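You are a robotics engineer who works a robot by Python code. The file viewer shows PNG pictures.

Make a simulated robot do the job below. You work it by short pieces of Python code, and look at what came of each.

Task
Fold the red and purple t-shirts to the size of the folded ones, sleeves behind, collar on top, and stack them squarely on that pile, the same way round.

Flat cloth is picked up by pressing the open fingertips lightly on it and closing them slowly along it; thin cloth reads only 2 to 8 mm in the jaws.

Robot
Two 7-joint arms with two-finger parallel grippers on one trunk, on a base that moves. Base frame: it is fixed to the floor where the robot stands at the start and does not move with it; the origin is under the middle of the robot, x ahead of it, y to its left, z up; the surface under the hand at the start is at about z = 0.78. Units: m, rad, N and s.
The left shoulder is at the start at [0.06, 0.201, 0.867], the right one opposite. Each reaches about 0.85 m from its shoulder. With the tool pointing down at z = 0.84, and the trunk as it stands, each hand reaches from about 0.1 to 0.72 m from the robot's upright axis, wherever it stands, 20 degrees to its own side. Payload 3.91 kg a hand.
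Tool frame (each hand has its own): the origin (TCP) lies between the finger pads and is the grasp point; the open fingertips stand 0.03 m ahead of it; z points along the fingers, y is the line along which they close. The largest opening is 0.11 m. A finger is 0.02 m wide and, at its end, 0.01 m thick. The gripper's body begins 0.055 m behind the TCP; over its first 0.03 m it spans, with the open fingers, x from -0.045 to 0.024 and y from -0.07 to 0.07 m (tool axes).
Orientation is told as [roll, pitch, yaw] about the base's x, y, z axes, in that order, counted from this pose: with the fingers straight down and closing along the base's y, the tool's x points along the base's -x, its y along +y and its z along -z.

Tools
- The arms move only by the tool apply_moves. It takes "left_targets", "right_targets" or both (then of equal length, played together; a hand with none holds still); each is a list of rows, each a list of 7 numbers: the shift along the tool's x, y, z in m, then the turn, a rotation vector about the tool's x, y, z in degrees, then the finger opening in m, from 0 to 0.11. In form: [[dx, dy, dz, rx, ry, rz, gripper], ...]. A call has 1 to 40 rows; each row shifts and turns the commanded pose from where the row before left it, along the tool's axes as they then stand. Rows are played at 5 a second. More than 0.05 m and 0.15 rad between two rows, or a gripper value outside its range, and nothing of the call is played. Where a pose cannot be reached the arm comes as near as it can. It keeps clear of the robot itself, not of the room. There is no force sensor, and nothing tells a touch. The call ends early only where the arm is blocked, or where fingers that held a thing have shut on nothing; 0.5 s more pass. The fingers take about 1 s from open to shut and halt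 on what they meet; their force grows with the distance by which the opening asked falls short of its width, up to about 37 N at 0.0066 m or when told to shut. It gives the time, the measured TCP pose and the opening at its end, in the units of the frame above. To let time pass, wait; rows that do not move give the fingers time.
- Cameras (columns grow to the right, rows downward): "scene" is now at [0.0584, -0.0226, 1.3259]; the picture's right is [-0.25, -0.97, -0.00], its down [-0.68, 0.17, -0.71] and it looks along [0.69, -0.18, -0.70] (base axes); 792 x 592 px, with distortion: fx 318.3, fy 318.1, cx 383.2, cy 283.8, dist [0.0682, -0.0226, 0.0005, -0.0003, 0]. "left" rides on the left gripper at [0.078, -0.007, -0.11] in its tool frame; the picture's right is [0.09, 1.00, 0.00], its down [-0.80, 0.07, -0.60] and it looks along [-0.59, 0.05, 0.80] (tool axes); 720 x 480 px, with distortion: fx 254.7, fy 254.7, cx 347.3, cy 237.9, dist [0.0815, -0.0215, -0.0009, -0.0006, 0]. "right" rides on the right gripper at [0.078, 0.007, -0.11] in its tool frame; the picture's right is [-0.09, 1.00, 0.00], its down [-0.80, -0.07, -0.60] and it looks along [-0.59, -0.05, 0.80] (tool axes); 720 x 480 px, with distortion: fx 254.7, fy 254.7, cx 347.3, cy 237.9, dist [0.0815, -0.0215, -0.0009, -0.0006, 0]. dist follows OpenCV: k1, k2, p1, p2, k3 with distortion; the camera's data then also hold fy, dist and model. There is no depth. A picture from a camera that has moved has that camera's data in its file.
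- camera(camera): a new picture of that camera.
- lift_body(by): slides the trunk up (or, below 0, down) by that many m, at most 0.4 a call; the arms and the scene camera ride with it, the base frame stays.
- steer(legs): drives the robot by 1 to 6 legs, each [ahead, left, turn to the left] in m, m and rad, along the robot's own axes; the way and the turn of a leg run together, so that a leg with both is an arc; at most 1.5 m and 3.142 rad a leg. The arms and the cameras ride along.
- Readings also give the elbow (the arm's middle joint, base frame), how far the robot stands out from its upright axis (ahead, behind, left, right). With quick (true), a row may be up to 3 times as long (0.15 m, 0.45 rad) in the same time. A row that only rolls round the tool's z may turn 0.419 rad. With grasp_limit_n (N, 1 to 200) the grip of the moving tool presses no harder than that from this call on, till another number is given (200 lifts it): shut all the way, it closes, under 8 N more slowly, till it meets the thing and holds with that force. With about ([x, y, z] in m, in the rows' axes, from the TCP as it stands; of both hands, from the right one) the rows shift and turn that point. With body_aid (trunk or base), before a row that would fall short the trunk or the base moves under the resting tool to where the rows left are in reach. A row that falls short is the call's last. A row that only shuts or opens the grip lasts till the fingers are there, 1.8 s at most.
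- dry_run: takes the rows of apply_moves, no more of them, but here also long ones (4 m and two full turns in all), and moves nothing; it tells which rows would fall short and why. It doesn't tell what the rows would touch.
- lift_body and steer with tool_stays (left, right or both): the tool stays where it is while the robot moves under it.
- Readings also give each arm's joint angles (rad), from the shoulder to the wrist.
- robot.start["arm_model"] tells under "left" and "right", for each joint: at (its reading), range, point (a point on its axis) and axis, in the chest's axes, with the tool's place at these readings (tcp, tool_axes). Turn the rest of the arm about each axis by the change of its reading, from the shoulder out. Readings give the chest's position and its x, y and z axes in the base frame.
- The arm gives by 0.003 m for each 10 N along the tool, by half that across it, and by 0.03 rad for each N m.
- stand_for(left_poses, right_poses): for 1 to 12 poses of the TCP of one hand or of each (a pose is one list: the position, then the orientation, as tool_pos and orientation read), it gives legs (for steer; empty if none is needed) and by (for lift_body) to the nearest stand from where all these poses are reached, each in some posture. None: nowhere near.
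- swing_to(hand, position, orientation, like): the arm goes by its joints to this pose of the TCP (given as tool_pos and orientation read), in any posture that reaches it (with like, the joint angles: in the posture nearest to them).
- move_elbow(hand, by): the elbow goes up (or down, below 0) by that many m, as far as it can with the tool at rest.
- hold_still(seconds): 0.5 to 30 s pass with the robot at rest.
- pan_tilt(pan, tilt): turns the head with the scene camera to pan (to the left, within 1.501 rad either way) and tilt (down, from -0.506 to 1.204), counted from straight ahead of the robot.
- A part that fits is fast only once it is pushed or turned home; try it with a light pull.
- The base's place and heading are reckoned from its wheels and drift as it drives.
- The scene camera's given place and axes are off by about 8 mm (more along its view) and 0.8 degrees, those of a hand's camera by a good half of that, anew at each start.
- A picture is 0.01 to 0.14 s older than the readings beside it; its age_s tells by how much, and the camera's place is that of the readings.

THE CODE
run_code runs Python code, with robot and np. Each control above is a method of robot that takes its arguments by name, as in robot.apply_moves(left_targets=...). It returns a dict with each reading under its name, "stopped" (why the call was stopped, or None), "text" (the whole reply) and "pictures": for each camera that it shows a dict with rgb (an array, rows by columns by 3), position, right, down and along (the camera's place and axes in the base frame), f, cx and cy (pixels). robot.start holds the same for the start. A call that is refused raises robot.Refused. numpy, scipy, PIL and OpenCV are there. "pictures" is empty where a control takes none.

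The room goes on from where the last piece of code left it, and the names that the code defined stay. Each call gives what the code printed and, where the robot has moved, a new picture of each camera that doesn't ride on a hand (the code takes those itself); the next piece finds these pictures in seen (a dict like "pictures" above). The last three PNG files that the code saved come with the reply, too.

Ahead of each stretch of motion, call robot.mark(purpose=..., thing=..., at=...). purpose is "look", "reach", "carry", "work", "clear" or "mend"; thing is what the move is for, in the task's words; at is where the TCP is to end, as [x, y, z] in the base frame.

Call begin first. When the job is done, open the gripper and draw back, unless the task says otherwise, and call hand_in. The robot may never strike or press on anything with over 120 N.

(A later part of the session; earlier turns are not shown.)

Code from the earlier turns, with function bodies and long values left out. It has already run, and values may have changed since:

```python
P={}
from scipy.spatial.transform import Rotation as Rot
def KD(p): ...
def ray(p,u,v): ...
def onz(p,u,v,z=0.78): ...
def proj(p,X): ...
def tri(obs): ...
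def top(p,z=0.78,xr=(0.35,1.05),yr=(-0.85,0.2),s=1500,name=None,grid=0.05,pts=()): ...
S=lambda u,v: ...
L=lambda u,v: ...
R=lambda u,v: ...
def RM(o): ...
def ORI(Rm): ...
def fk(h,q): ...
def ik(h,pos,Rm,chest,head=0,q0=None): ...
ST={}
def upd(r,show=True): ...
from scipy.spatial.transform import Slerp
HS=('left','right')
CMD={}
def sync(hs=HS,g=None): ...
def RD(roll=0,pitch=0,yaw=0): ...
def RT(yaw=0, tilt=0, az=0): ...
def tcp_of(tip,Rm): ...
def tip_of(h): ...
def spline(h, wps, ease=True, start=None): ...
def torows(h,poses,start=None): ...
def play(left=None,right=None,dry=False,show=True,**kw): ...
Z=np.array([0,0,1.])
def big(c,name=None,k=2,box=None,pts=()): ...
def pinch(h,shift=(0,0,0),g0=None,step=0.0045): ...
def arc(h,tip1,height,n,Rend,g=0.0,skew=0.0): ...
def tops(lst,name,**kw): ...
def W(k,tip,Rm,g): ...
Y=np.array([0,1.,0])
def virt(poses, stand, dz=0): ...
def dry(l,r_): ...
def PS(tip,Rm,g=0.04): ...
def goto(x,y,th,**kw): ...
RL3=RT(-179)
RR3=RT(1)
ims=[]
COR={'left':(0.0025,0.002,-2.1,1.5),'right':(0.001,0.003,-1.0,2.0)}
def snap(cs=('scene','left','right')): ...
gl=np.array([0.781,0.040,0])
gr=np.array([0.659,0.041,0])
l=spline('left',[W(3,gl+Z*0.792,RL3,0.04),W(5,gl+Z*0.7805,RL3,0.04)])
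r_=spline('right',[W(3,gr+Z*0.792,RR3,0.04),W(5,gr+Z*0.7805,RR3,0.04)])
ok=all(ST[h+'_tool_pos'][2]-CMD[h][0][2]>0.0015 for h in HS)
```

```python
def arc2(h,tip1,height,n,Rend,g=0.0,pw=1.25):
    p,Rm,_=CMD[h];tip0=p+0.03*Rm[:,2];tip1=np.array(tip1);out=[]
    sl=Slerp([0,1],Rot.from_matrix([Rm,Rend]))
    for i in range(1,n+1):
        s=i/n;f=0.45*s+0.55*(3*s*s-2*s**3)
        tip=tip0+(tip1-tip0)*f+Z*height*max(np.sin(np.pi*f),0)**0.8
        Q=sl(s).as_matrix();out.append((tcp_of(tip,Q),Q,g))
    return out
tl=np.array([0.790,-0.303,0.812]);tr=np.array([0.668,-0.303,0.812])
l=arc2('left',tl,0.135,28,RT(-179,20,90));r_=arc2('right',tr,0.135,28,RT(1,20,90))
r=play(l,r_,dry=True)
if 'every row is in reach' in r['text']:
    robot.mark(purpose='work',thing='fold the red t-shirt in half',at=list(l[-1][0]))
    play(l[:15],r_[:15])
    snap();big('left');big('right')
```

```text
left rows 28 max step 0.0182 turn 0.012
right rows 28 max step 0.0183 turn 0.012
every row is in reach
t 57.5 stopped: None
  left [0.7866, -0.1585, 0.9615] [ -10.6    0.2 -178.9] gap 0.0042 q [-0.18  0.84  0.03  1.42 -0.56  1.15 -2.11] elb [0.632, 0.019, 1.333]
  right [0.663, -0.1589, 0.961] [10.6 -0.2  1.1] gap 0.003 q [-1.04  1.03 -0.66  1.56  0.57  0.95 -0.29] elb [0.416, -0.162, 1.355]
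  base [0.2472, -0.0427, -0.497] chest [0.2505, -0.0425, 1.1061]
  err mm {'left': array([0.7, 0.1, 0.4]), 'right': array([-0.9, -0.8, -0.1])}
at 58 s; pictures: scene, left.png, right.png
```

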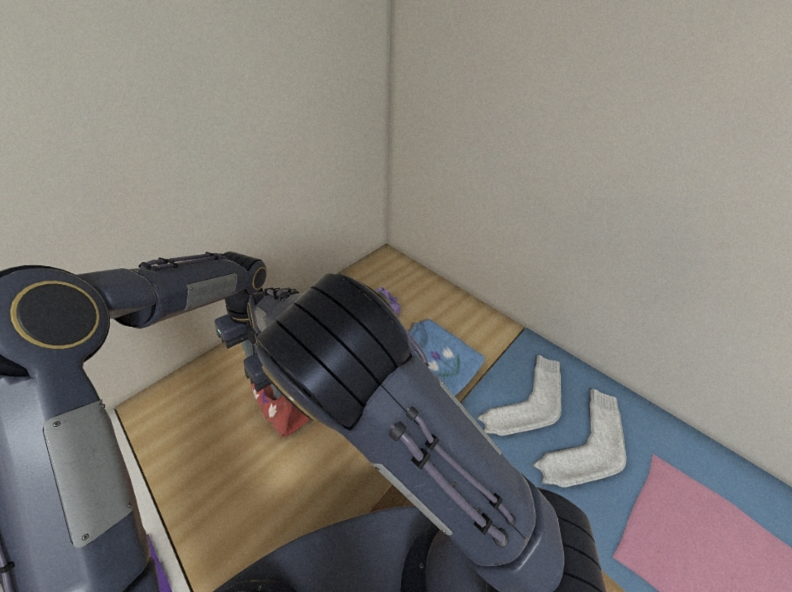

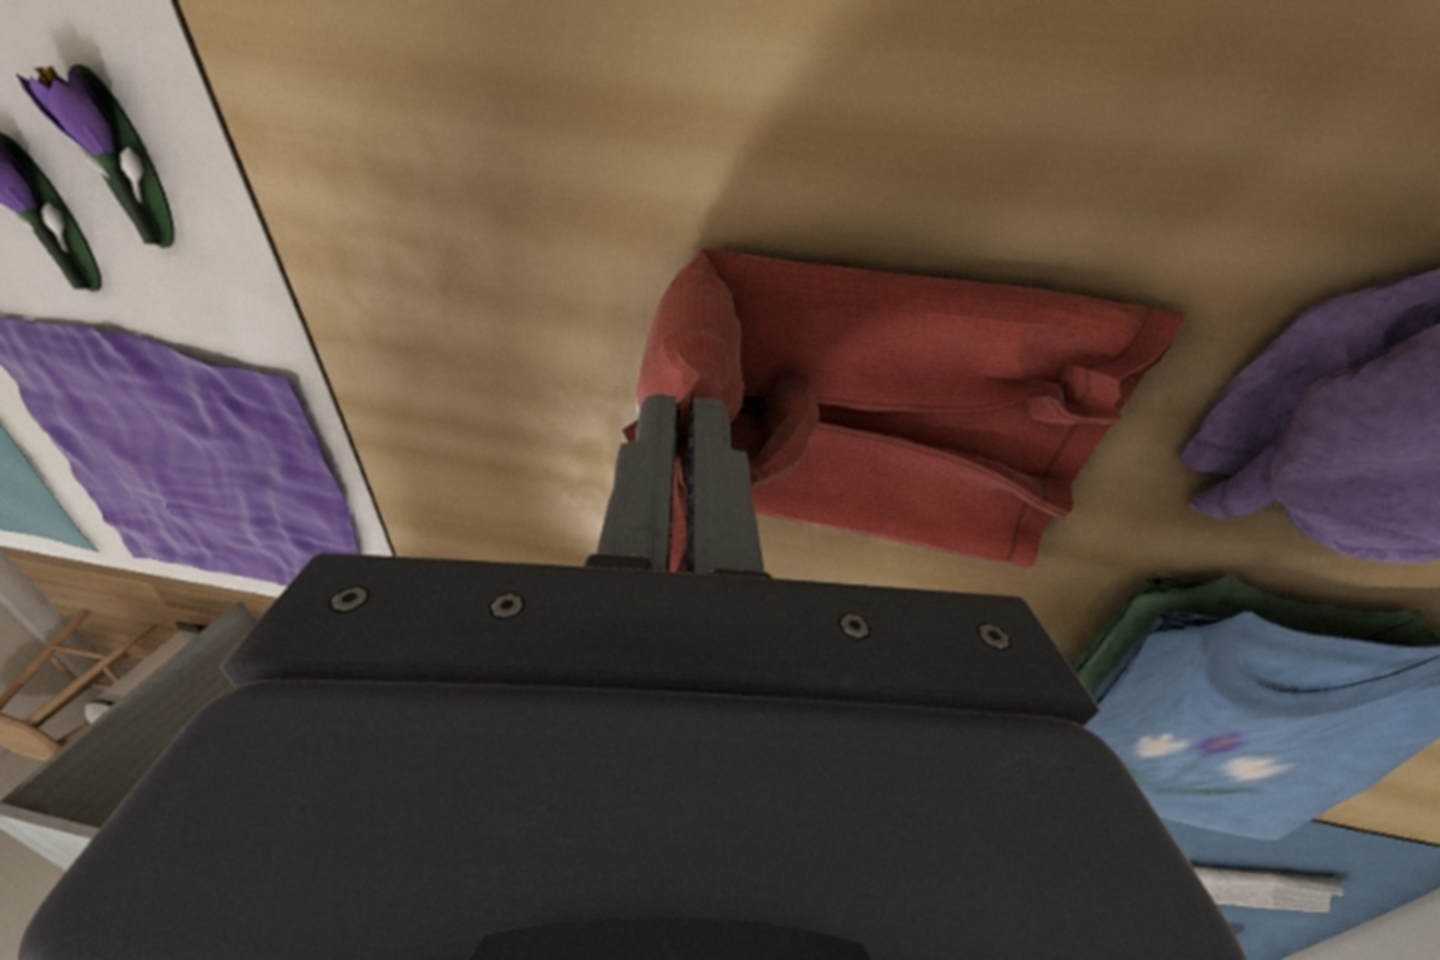

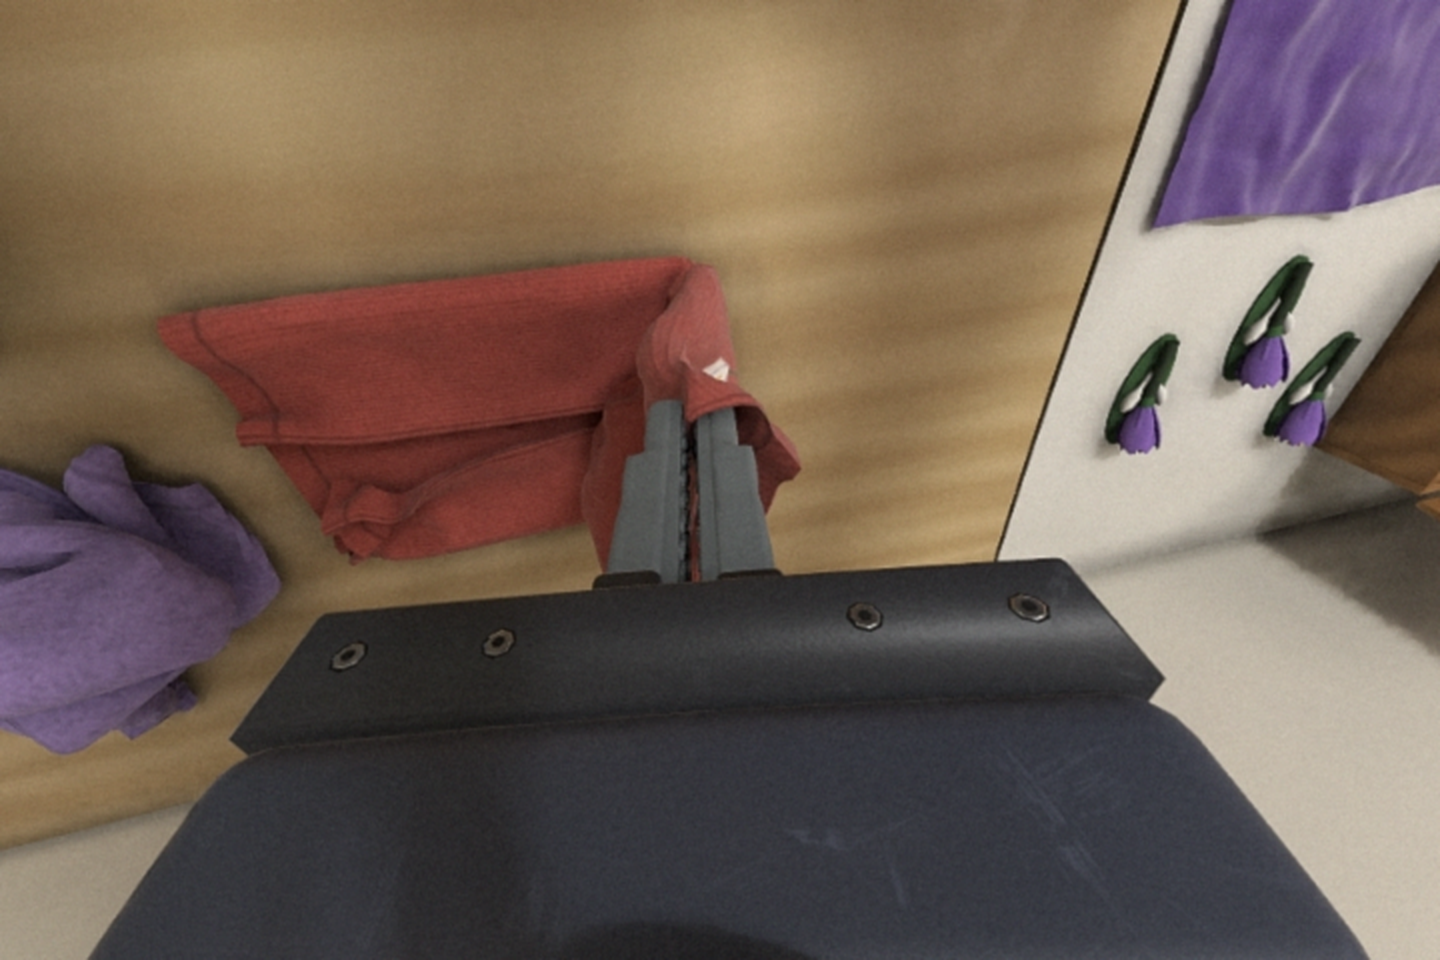

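```python
play(l[15:],r_[15:])
snap();big('left');big('right');top(P['scene'],z=0.795,name='top_scene.png',xr=(0.55,0.9),yr=(-0.45,-0.05),s=3000,grid=0.025)
```

```text
t 61.7 stopped: None
  left [0.7906, -0.313, 0.8417] [ -19.9    0.5 -179. ] gap 0.0042 q [-0.33  1.56  0.01  0.52 -0.56  1.5  -2.09] elb [0.628, -0.137, 1.147]
  right [0.6671, -0.3144, 0.8414] [19.9 -0.6  1. ] gap 0.003 q [-0.48  1.17 -0.52  1.46  0.65  0.86 -0.77] elb [0.489, -0.299, 1.281]
  base [0.2472, -0.0427, -0.497] chest [0.2506, -0.0435, 1.1062]
  err mm {'left': array([0.6, 0.3, 1.5]), 'right': array([-0.9, -1.1,  1.2])}
at 62 s; pictures: scene, left.png, right.png, top_scene.png
```

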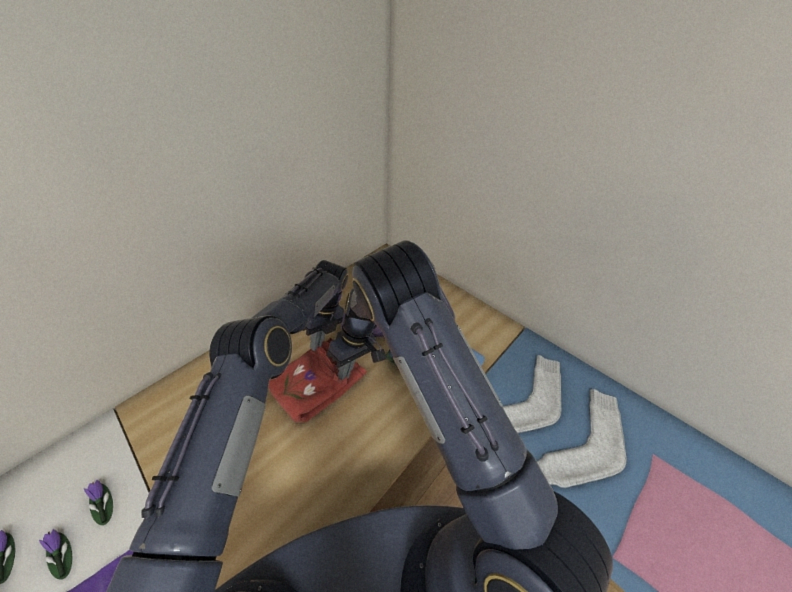

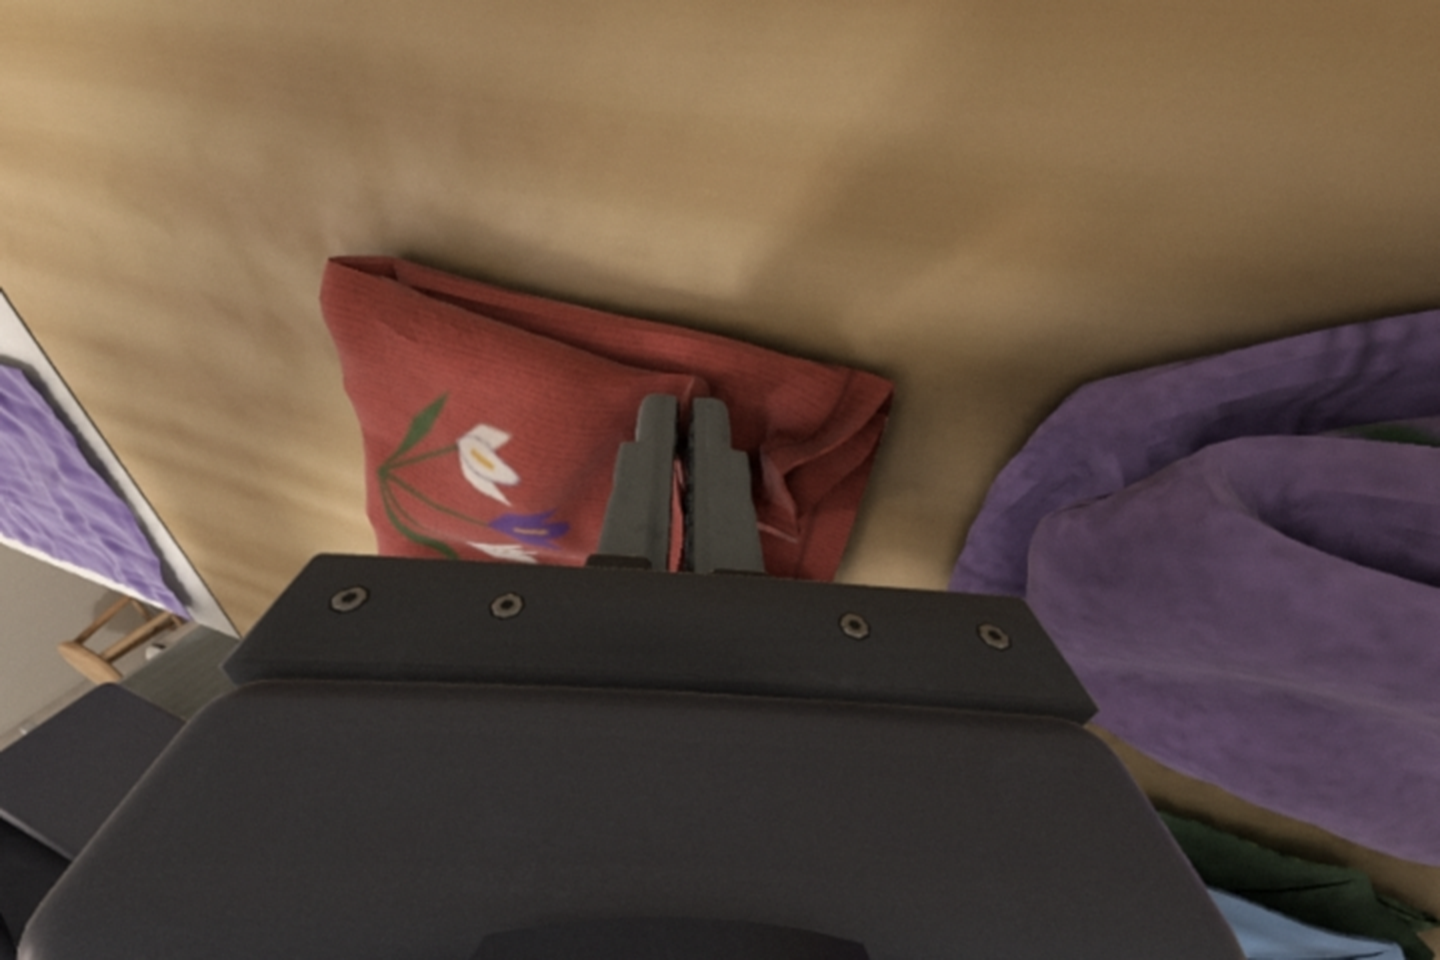

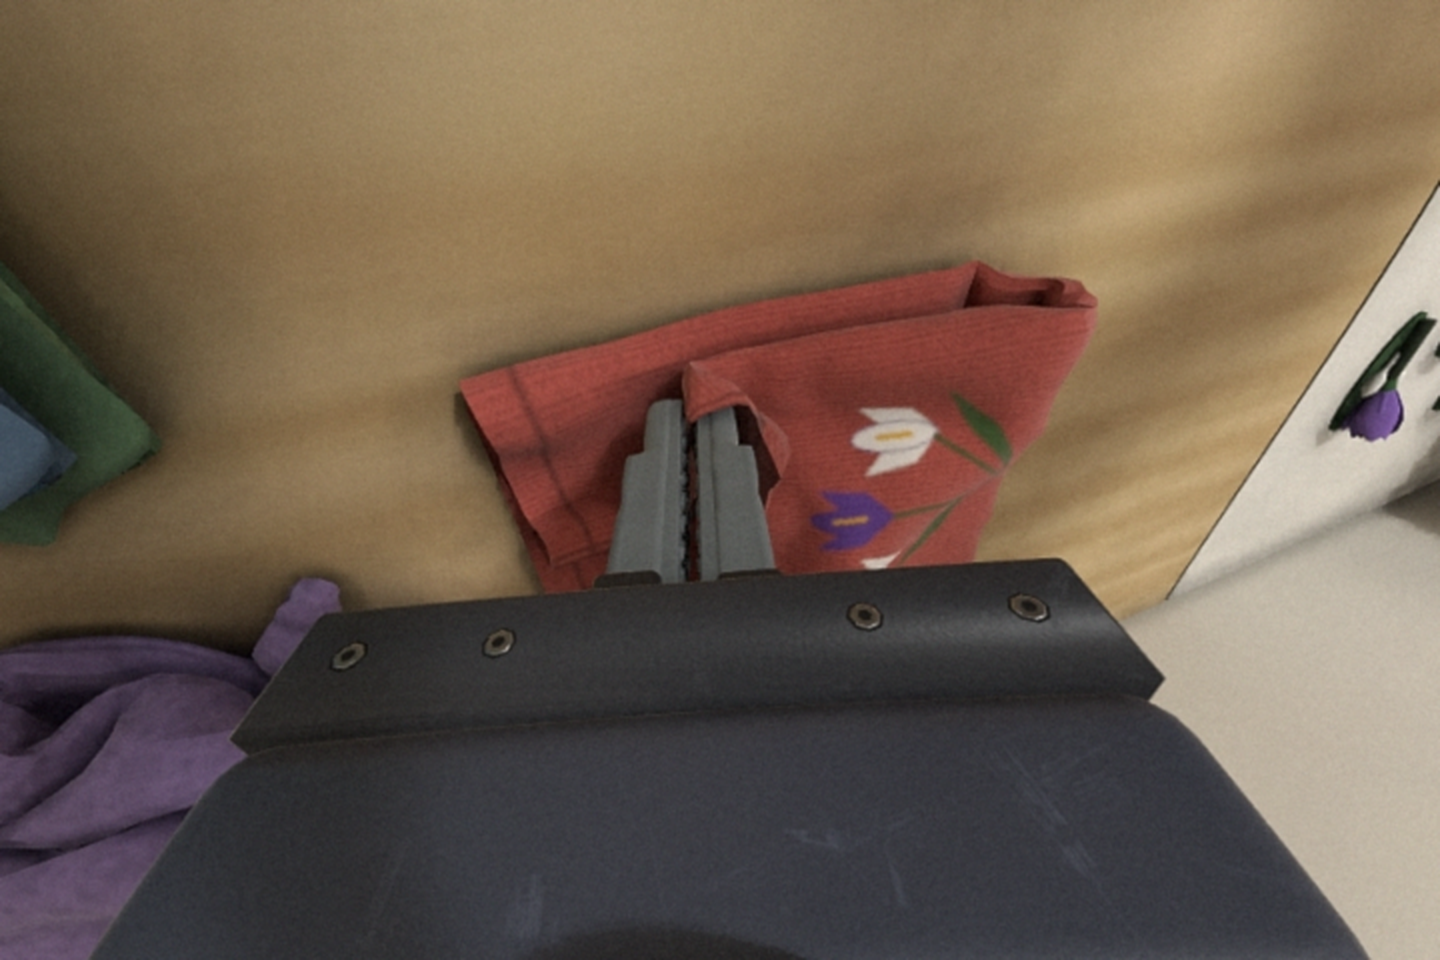

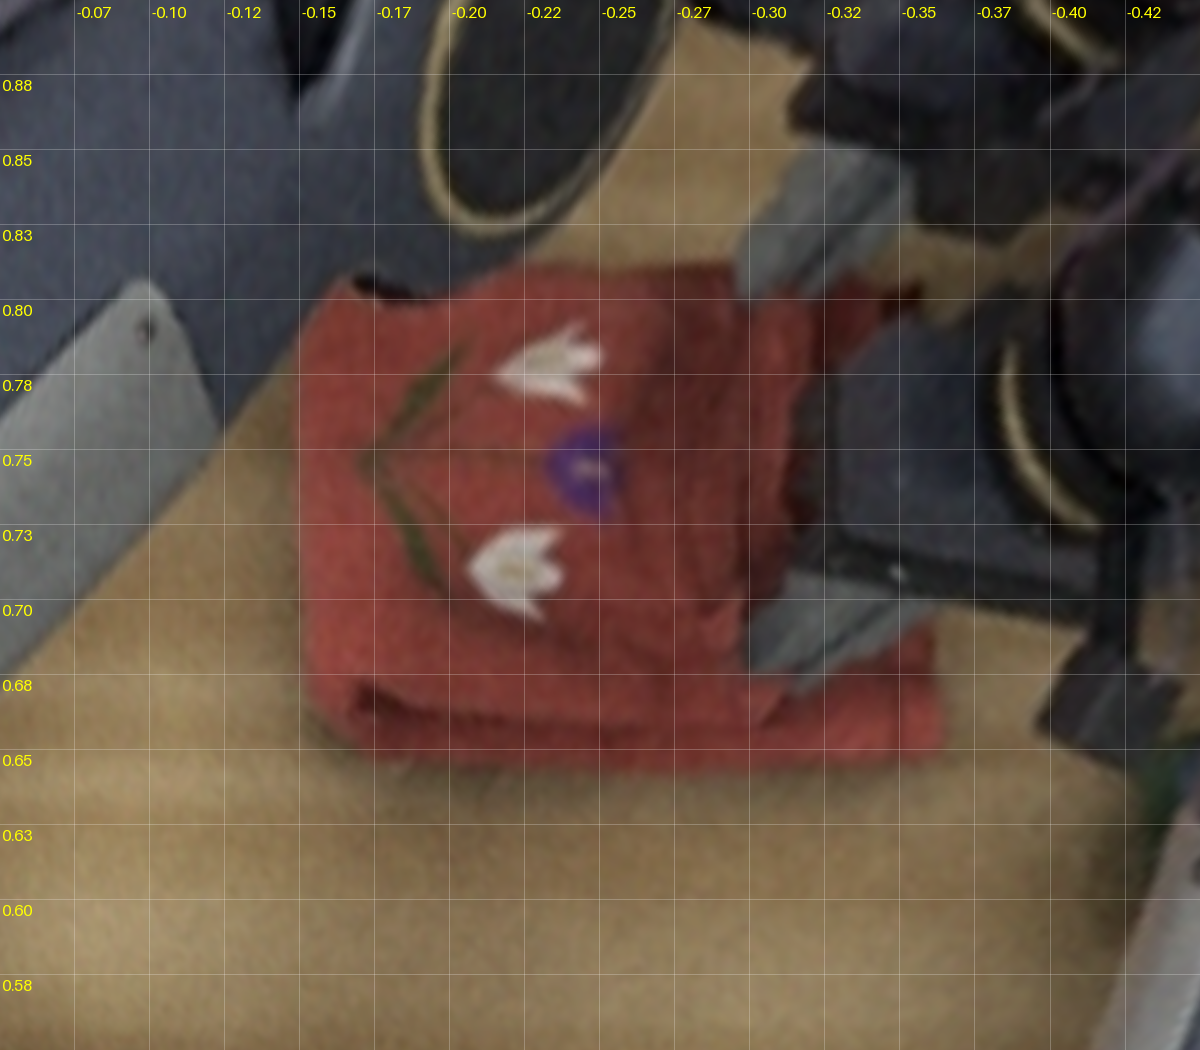

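```python
l=spline('left',[W(2,tl+[0,-0.006,-0.003],RT(-179,20,90),0.0),W(5,tl+[0,-0.014,-0.004],RT(-179,12,90),0.026),W(11,tl+[0,-0.058,-0.008],RL3,0.036),W(15,tl+[0,-0.062,0.035],RL3,0.05)])
r_=spline('right',[W(2,tr+[0,-0.006,-0.003],RT(1,20,90),0.0),W(5,tr+[0,-0.014,-0.004],RT(1,12,90),0.026),W(11,tr+[0,-0.058,-0.008],RR3,0.036),W(15,tr+[0,-0.062,0.035],RR3,0.05)])
r=play(l,r_,dry=True)
if 'every row is in reach' in r['text']:
    robot.mark(purpose='work',thing='smooth the collar of the red t-shirt',at=list(l[-1][0]))
    play(l,r_)
    snap();big('left');big('right');top(P['scene'],z=0.795,name='top_scene.png',xr=(0.55,0.9),yr=(-0.45,-0.05),s=3000,grid=0.025)
```

```text
left rows 15 max step 0.0153 turn 0.047
right rows 15 max step 0.0153 turn 0.047
every row is in reach
t 65.3 stopped: None
  left [0.791, -0.3648, 0.879] [   0.1   -0.1 -178.9] gap 0.0505 q [-0.3   1.4   0.13  0.7  -0.49  1.21 -2.08] elb [0.641, -0.11, 1.195]
  right [0.6681, -0.3666, 0.878] [ 0.1 -0.1  1. ] gap 0.0498 q [-0.69  1.16 -0.76  1.5   0.5   0.8  -0.62] elb [0.48, -0.239, 1.302]
  base [0.2472, -0.0427, -0.497] chest [0.2506, -0.0433, 1.1062]
  err mm {'left': array([1. , 0.2, 2. ]), 'right': array([ 0.1, -1.6,  1. ])}
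at 65 s; pictures: scene, left.png, right.png, top_scene.png
```

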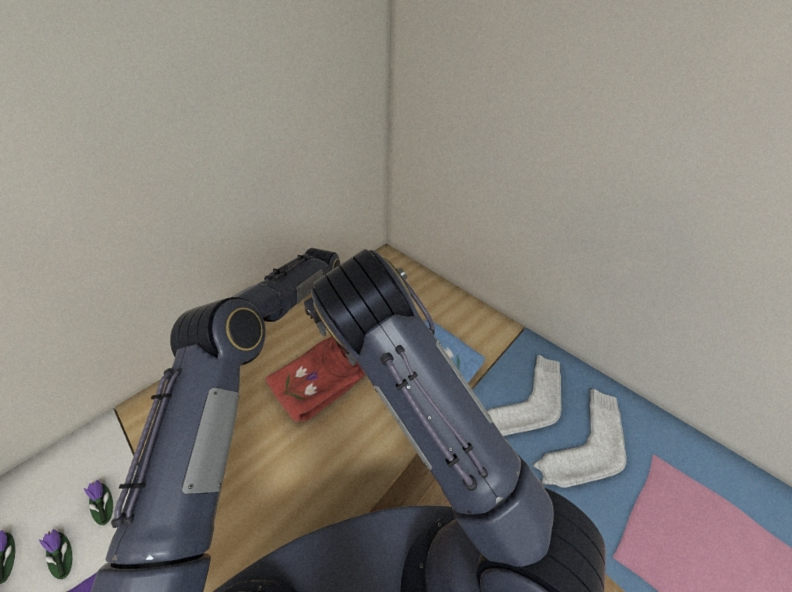

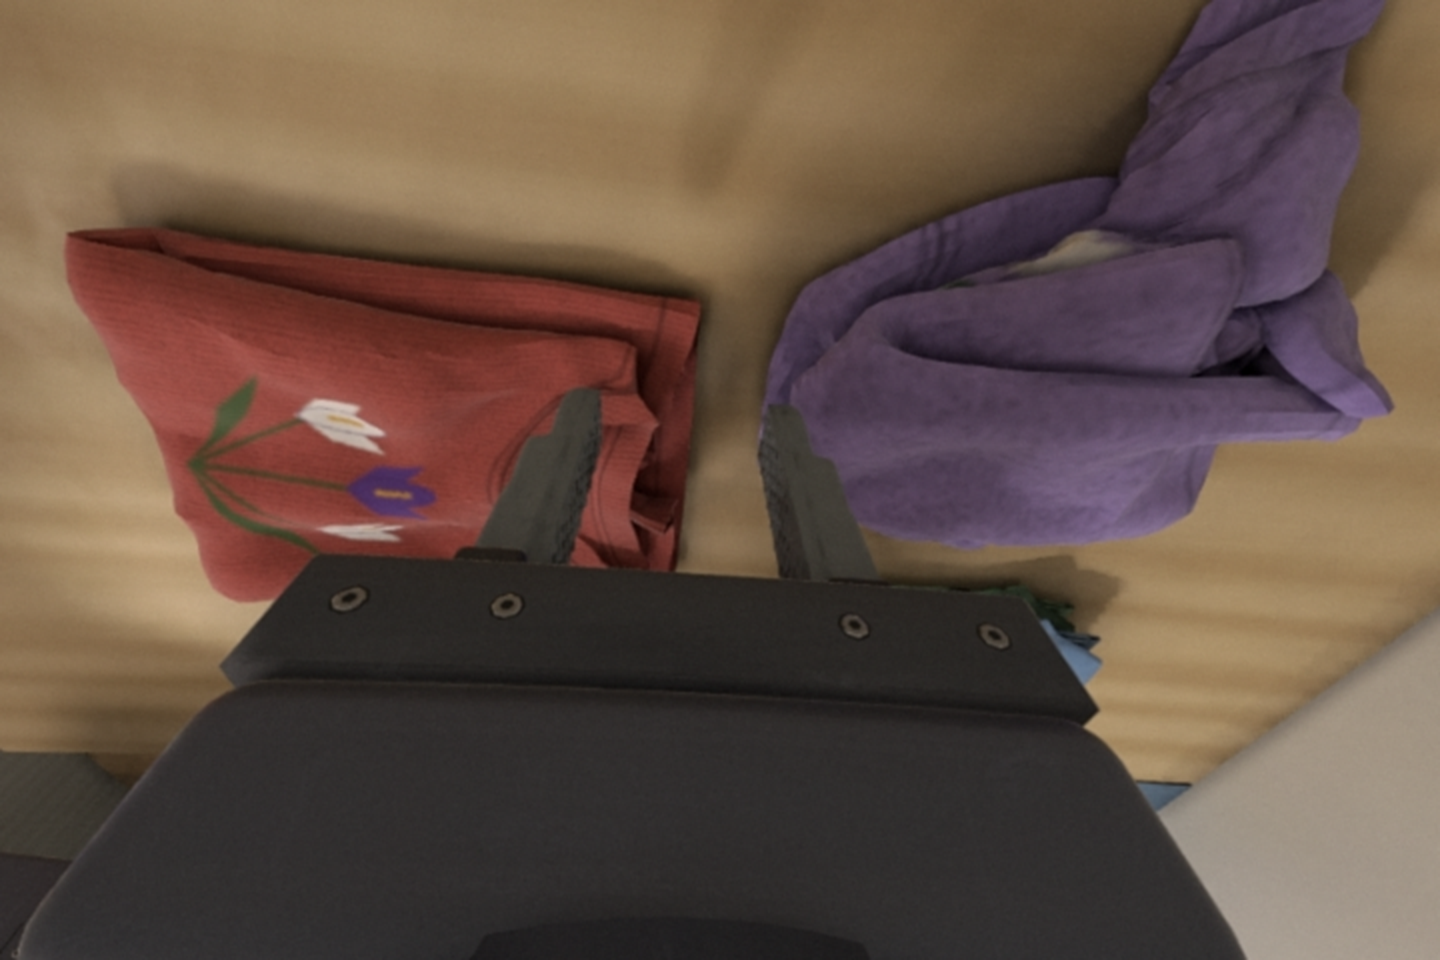

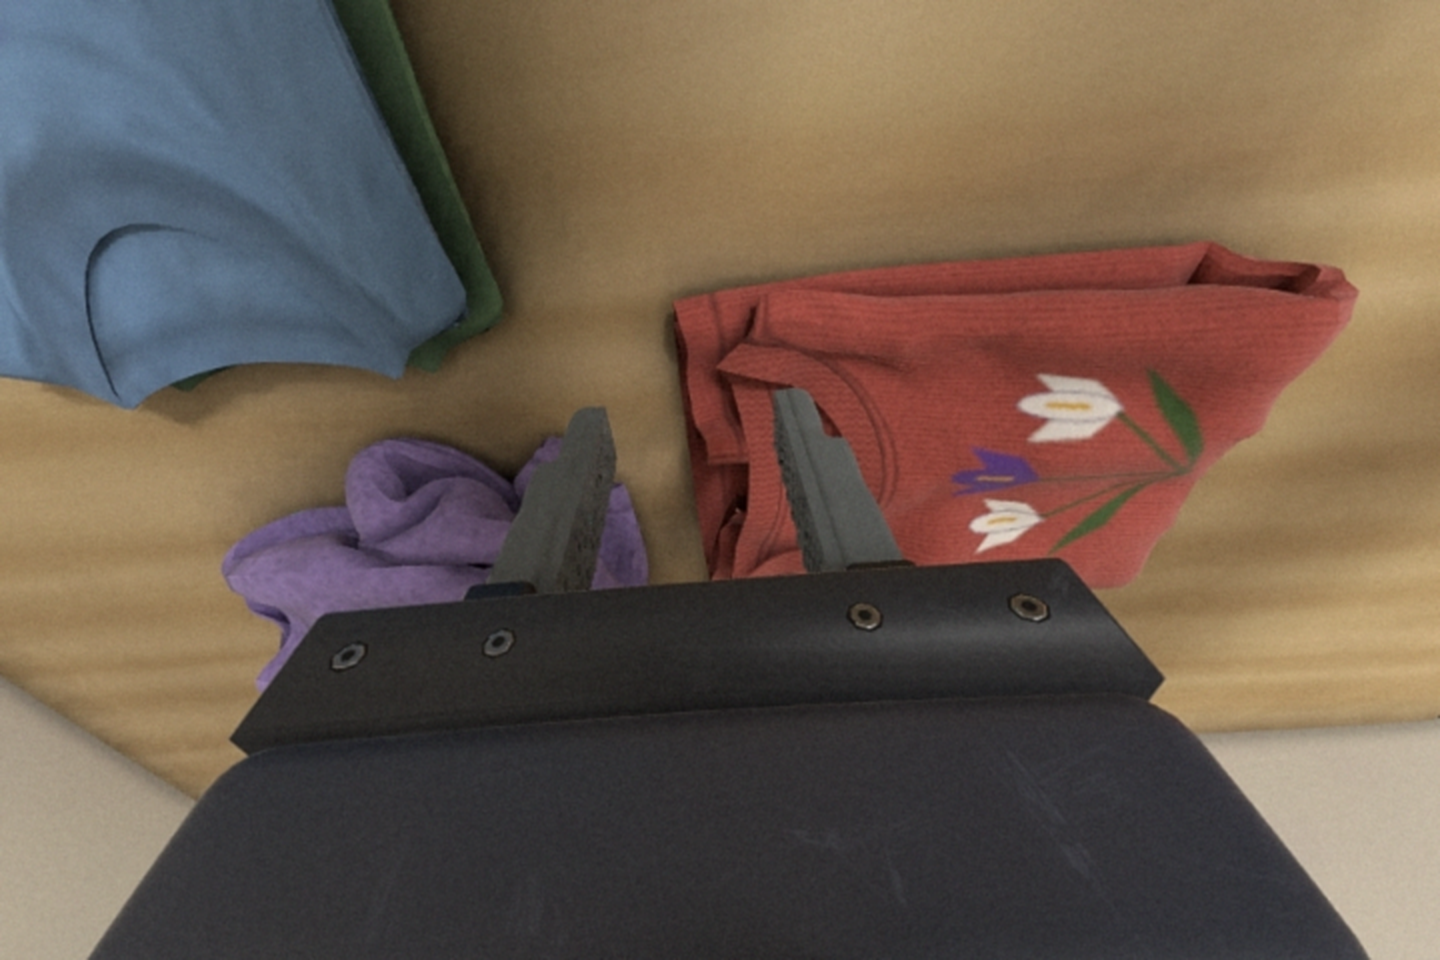

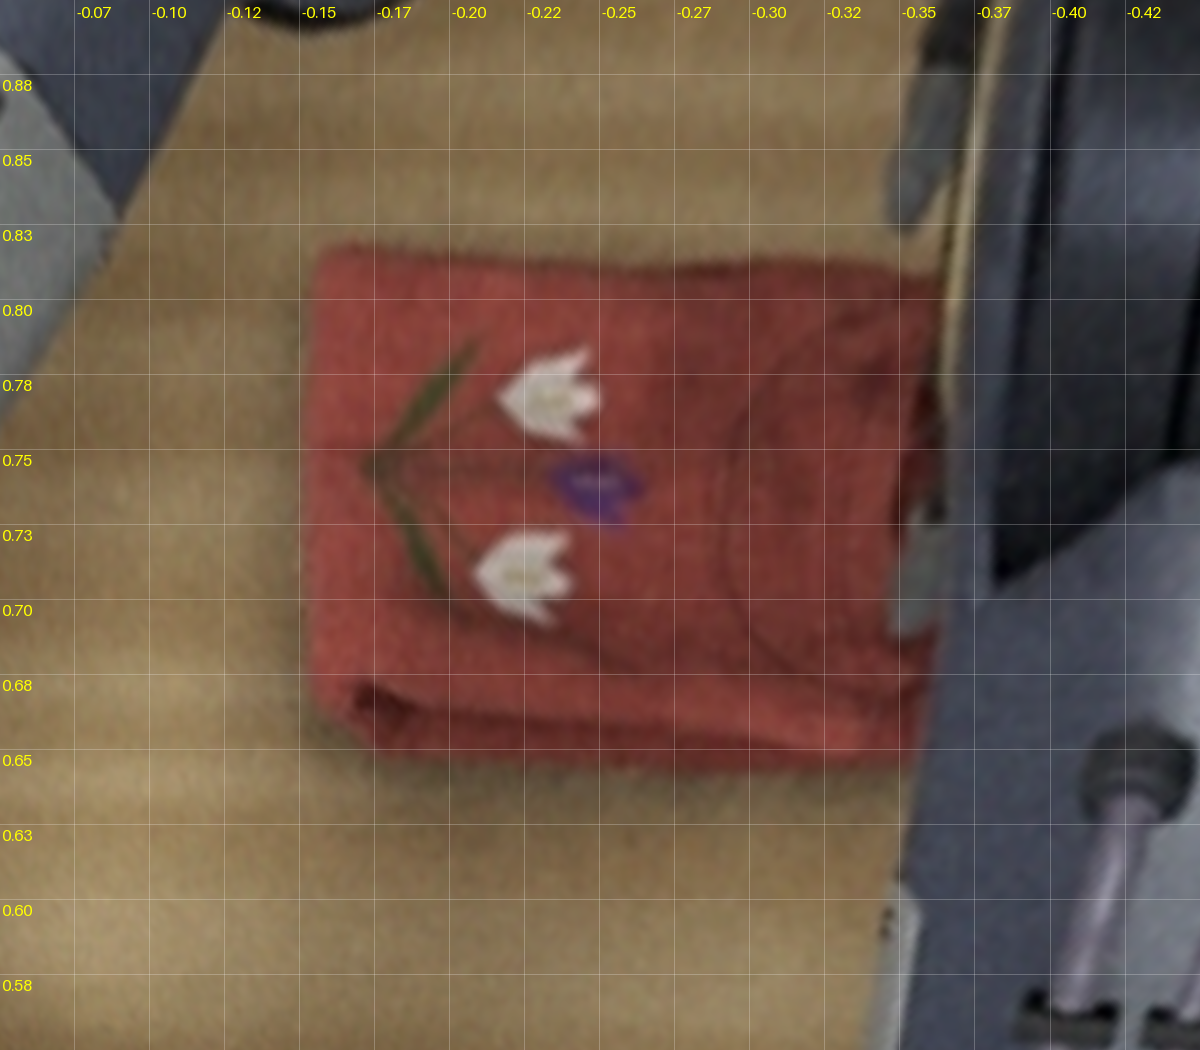

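```python
tops([(P['left'],0.785),(P['left'],0.797)],'a.png',xr=(0.70,0.84),yr=(-0.39,-0.27),s=7000,grid=0.01)
tops([(P['right'],0.785),(P['right'],0.797)],'b.png',xr=(0.62,0.76),yr=(-0.39,-0.27),s=7000,grid=0.01)
P4=dict(P)
Lq=lambda u,v:(P['left'],(u+.5)/2-.5,(v+.5)/2-.5)
Rq=lambda u,v:(P['right'],(u+.5)/2-.5,(v+.5)/2-.5)
print('white near tip',tri([Lq(400,532),Rq(1018,403)]),'purple tip',tri([Lq(435,495),Rq(952,480)]),'stem',tri([Lq(192,464),Rq(1188,473)]))
```

```text
white near tip (array([ 0.6934, -0.2424,  0.8066]), [0.0002, 0.0002]) purple tip (array([ 0.7231, -0.2642,  0.8138]), [0.0013, 0.0013]) stem (array([ 0.7275, -0.173 ,  0.8117]), [0.0013, 0.0013])
at 65 s; pictures: a.png, b.png
```

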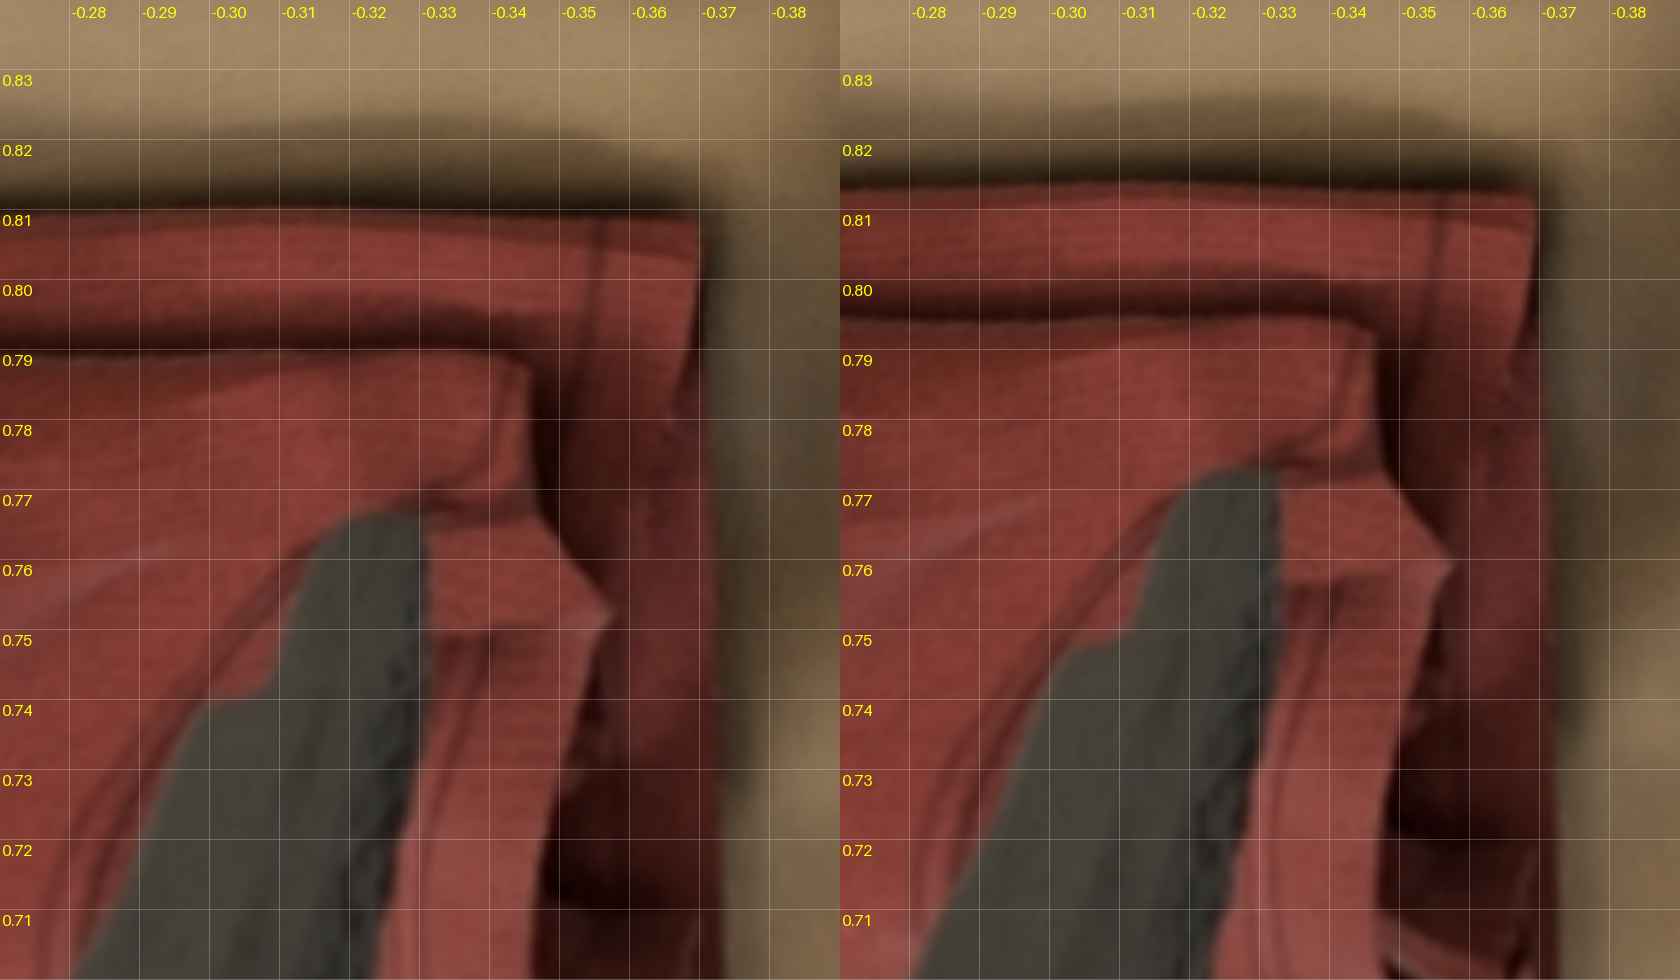

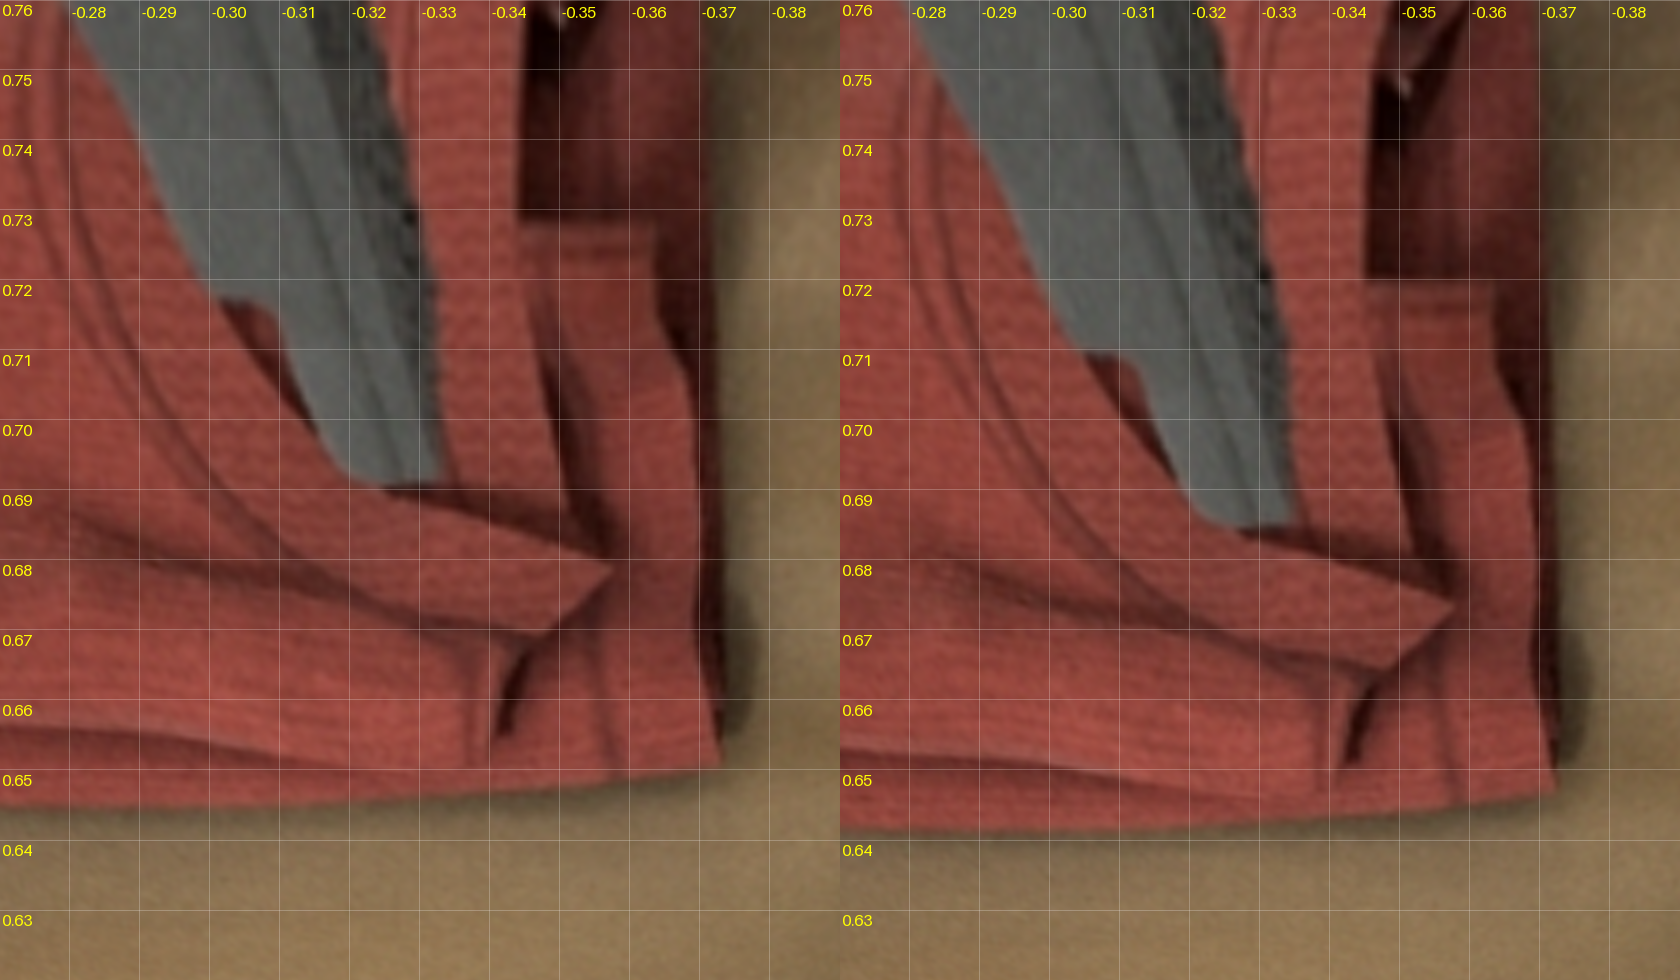

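```python
gl=np.array([0.784,-0.337,0]);gr=np.array([0.660,-0.337,0])
robot.mark(purpose='reach',thing='collar end of the folded red t-shirt',at=[0.784,-0.339,0.816])
l=spline('left',[W(4,gl+Z*0.812,RT(-179,4,90),0.05),W(7,gl+Z*0.7825,RT(-179,4,90),0.05)])
r_=spline('right',[W(4,gr+Z*0.812,RT(1,4,90),0.05),W(7,gr+Z*0.7825,RT(1,4,90),0.05)])
play(l,r_)
snap();big('left',name='a.png',k=4,box=(220,100,470,320));
def pinch2(h,shift,yaw,az,dh=0.0042,tmax=9,step=0.0045):
    p,Rm,g=CMD[h];tip=p+0.03*Rm[:,2];n=max(1,int(round((g-0.012)/step)))
    gs=list(np.linspace(g,0.012,n+1)[1:])+[0.0,0.0,0.0];fr=list(np.linspace(0,0.85,n+1)[1:])+[1,1,1];out=[]
    for f,x in zip(fr,gs):
        t=min(tmax,np.degrees(np.arcsin(dh/(x+0.012))));Q=RT(yaw,t,az);out.append((tcp_of(tip+np.array(shift)*f,Q),Q,x))
    return out
ok=all(ST[h+'_tool_pos'][2]-CMD[h][0][2]>0.002 for h in HS)
if ok:
    robot.mark(purpose='work',thing='pinch all layers of the folded red t-shirt',at=list(CMD['left'][0]))
    play(pinch2('left',Y*0.016,-179,90),pinch2('right',Y*0.016,1,90))
    snap();big('left',k=4,box=(220,100,470,320));big('right',k=4,box=(220,100,470,320))
```

```text
t 67.2 stopped: None
  left [0.785, -0.3385, 0.8165] [  -3.9    0.3 -178.9] gap 0.0505 q [-0.27  1.47  0.09  0.75 -0.52  1.13 -2.05] elb [0.646, -0.113, 1.17]
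  right [0.6598, -0.3404, 0.8163] [ 3.9 -0.3  1. ] gap 0.0498 q [-0.62  1.25 -0.66  1.51  0.59  0.69 -0.67] elb [0.4991, -0.249, 1.27]
  base [0.2472, -0.0427, -0.497] chest [0.2497, -0.0427, 1.1059]
  err mm {'left': array([1. , 0.6, 4.1]), 'right': array([-0.2, -1.3,  3.9])}
t 69.8 stopped: None
  left [0.7839, -0.3272, 0.8168] [  -8.6    0.2 -179. ] gap 0.0084 q [-0.29  1.48  0.06  0.72 -0.53  1.21 -2.05] elb [0.642, -0.118, 1.166]
  right [0.6605, -0.3286, 0.817] [ 8.8 -0.5  1. ] gap 0.0072 q [-0.58  1.23 -0.61  1.5   0.61  0.72 -0.71] elb [0.498, -0.266, 1.272]
  base [0.2472, -0.0427, -0.497] chest [0.2495, -0.0431, 1.1057]
  err mm {'left': array([-0.1, -1.5,  4.7]), 'right': array([ 0.5, -2.9,  4.9])}
at 70 s; pictures: scene, a.png, left.png, right.png
```

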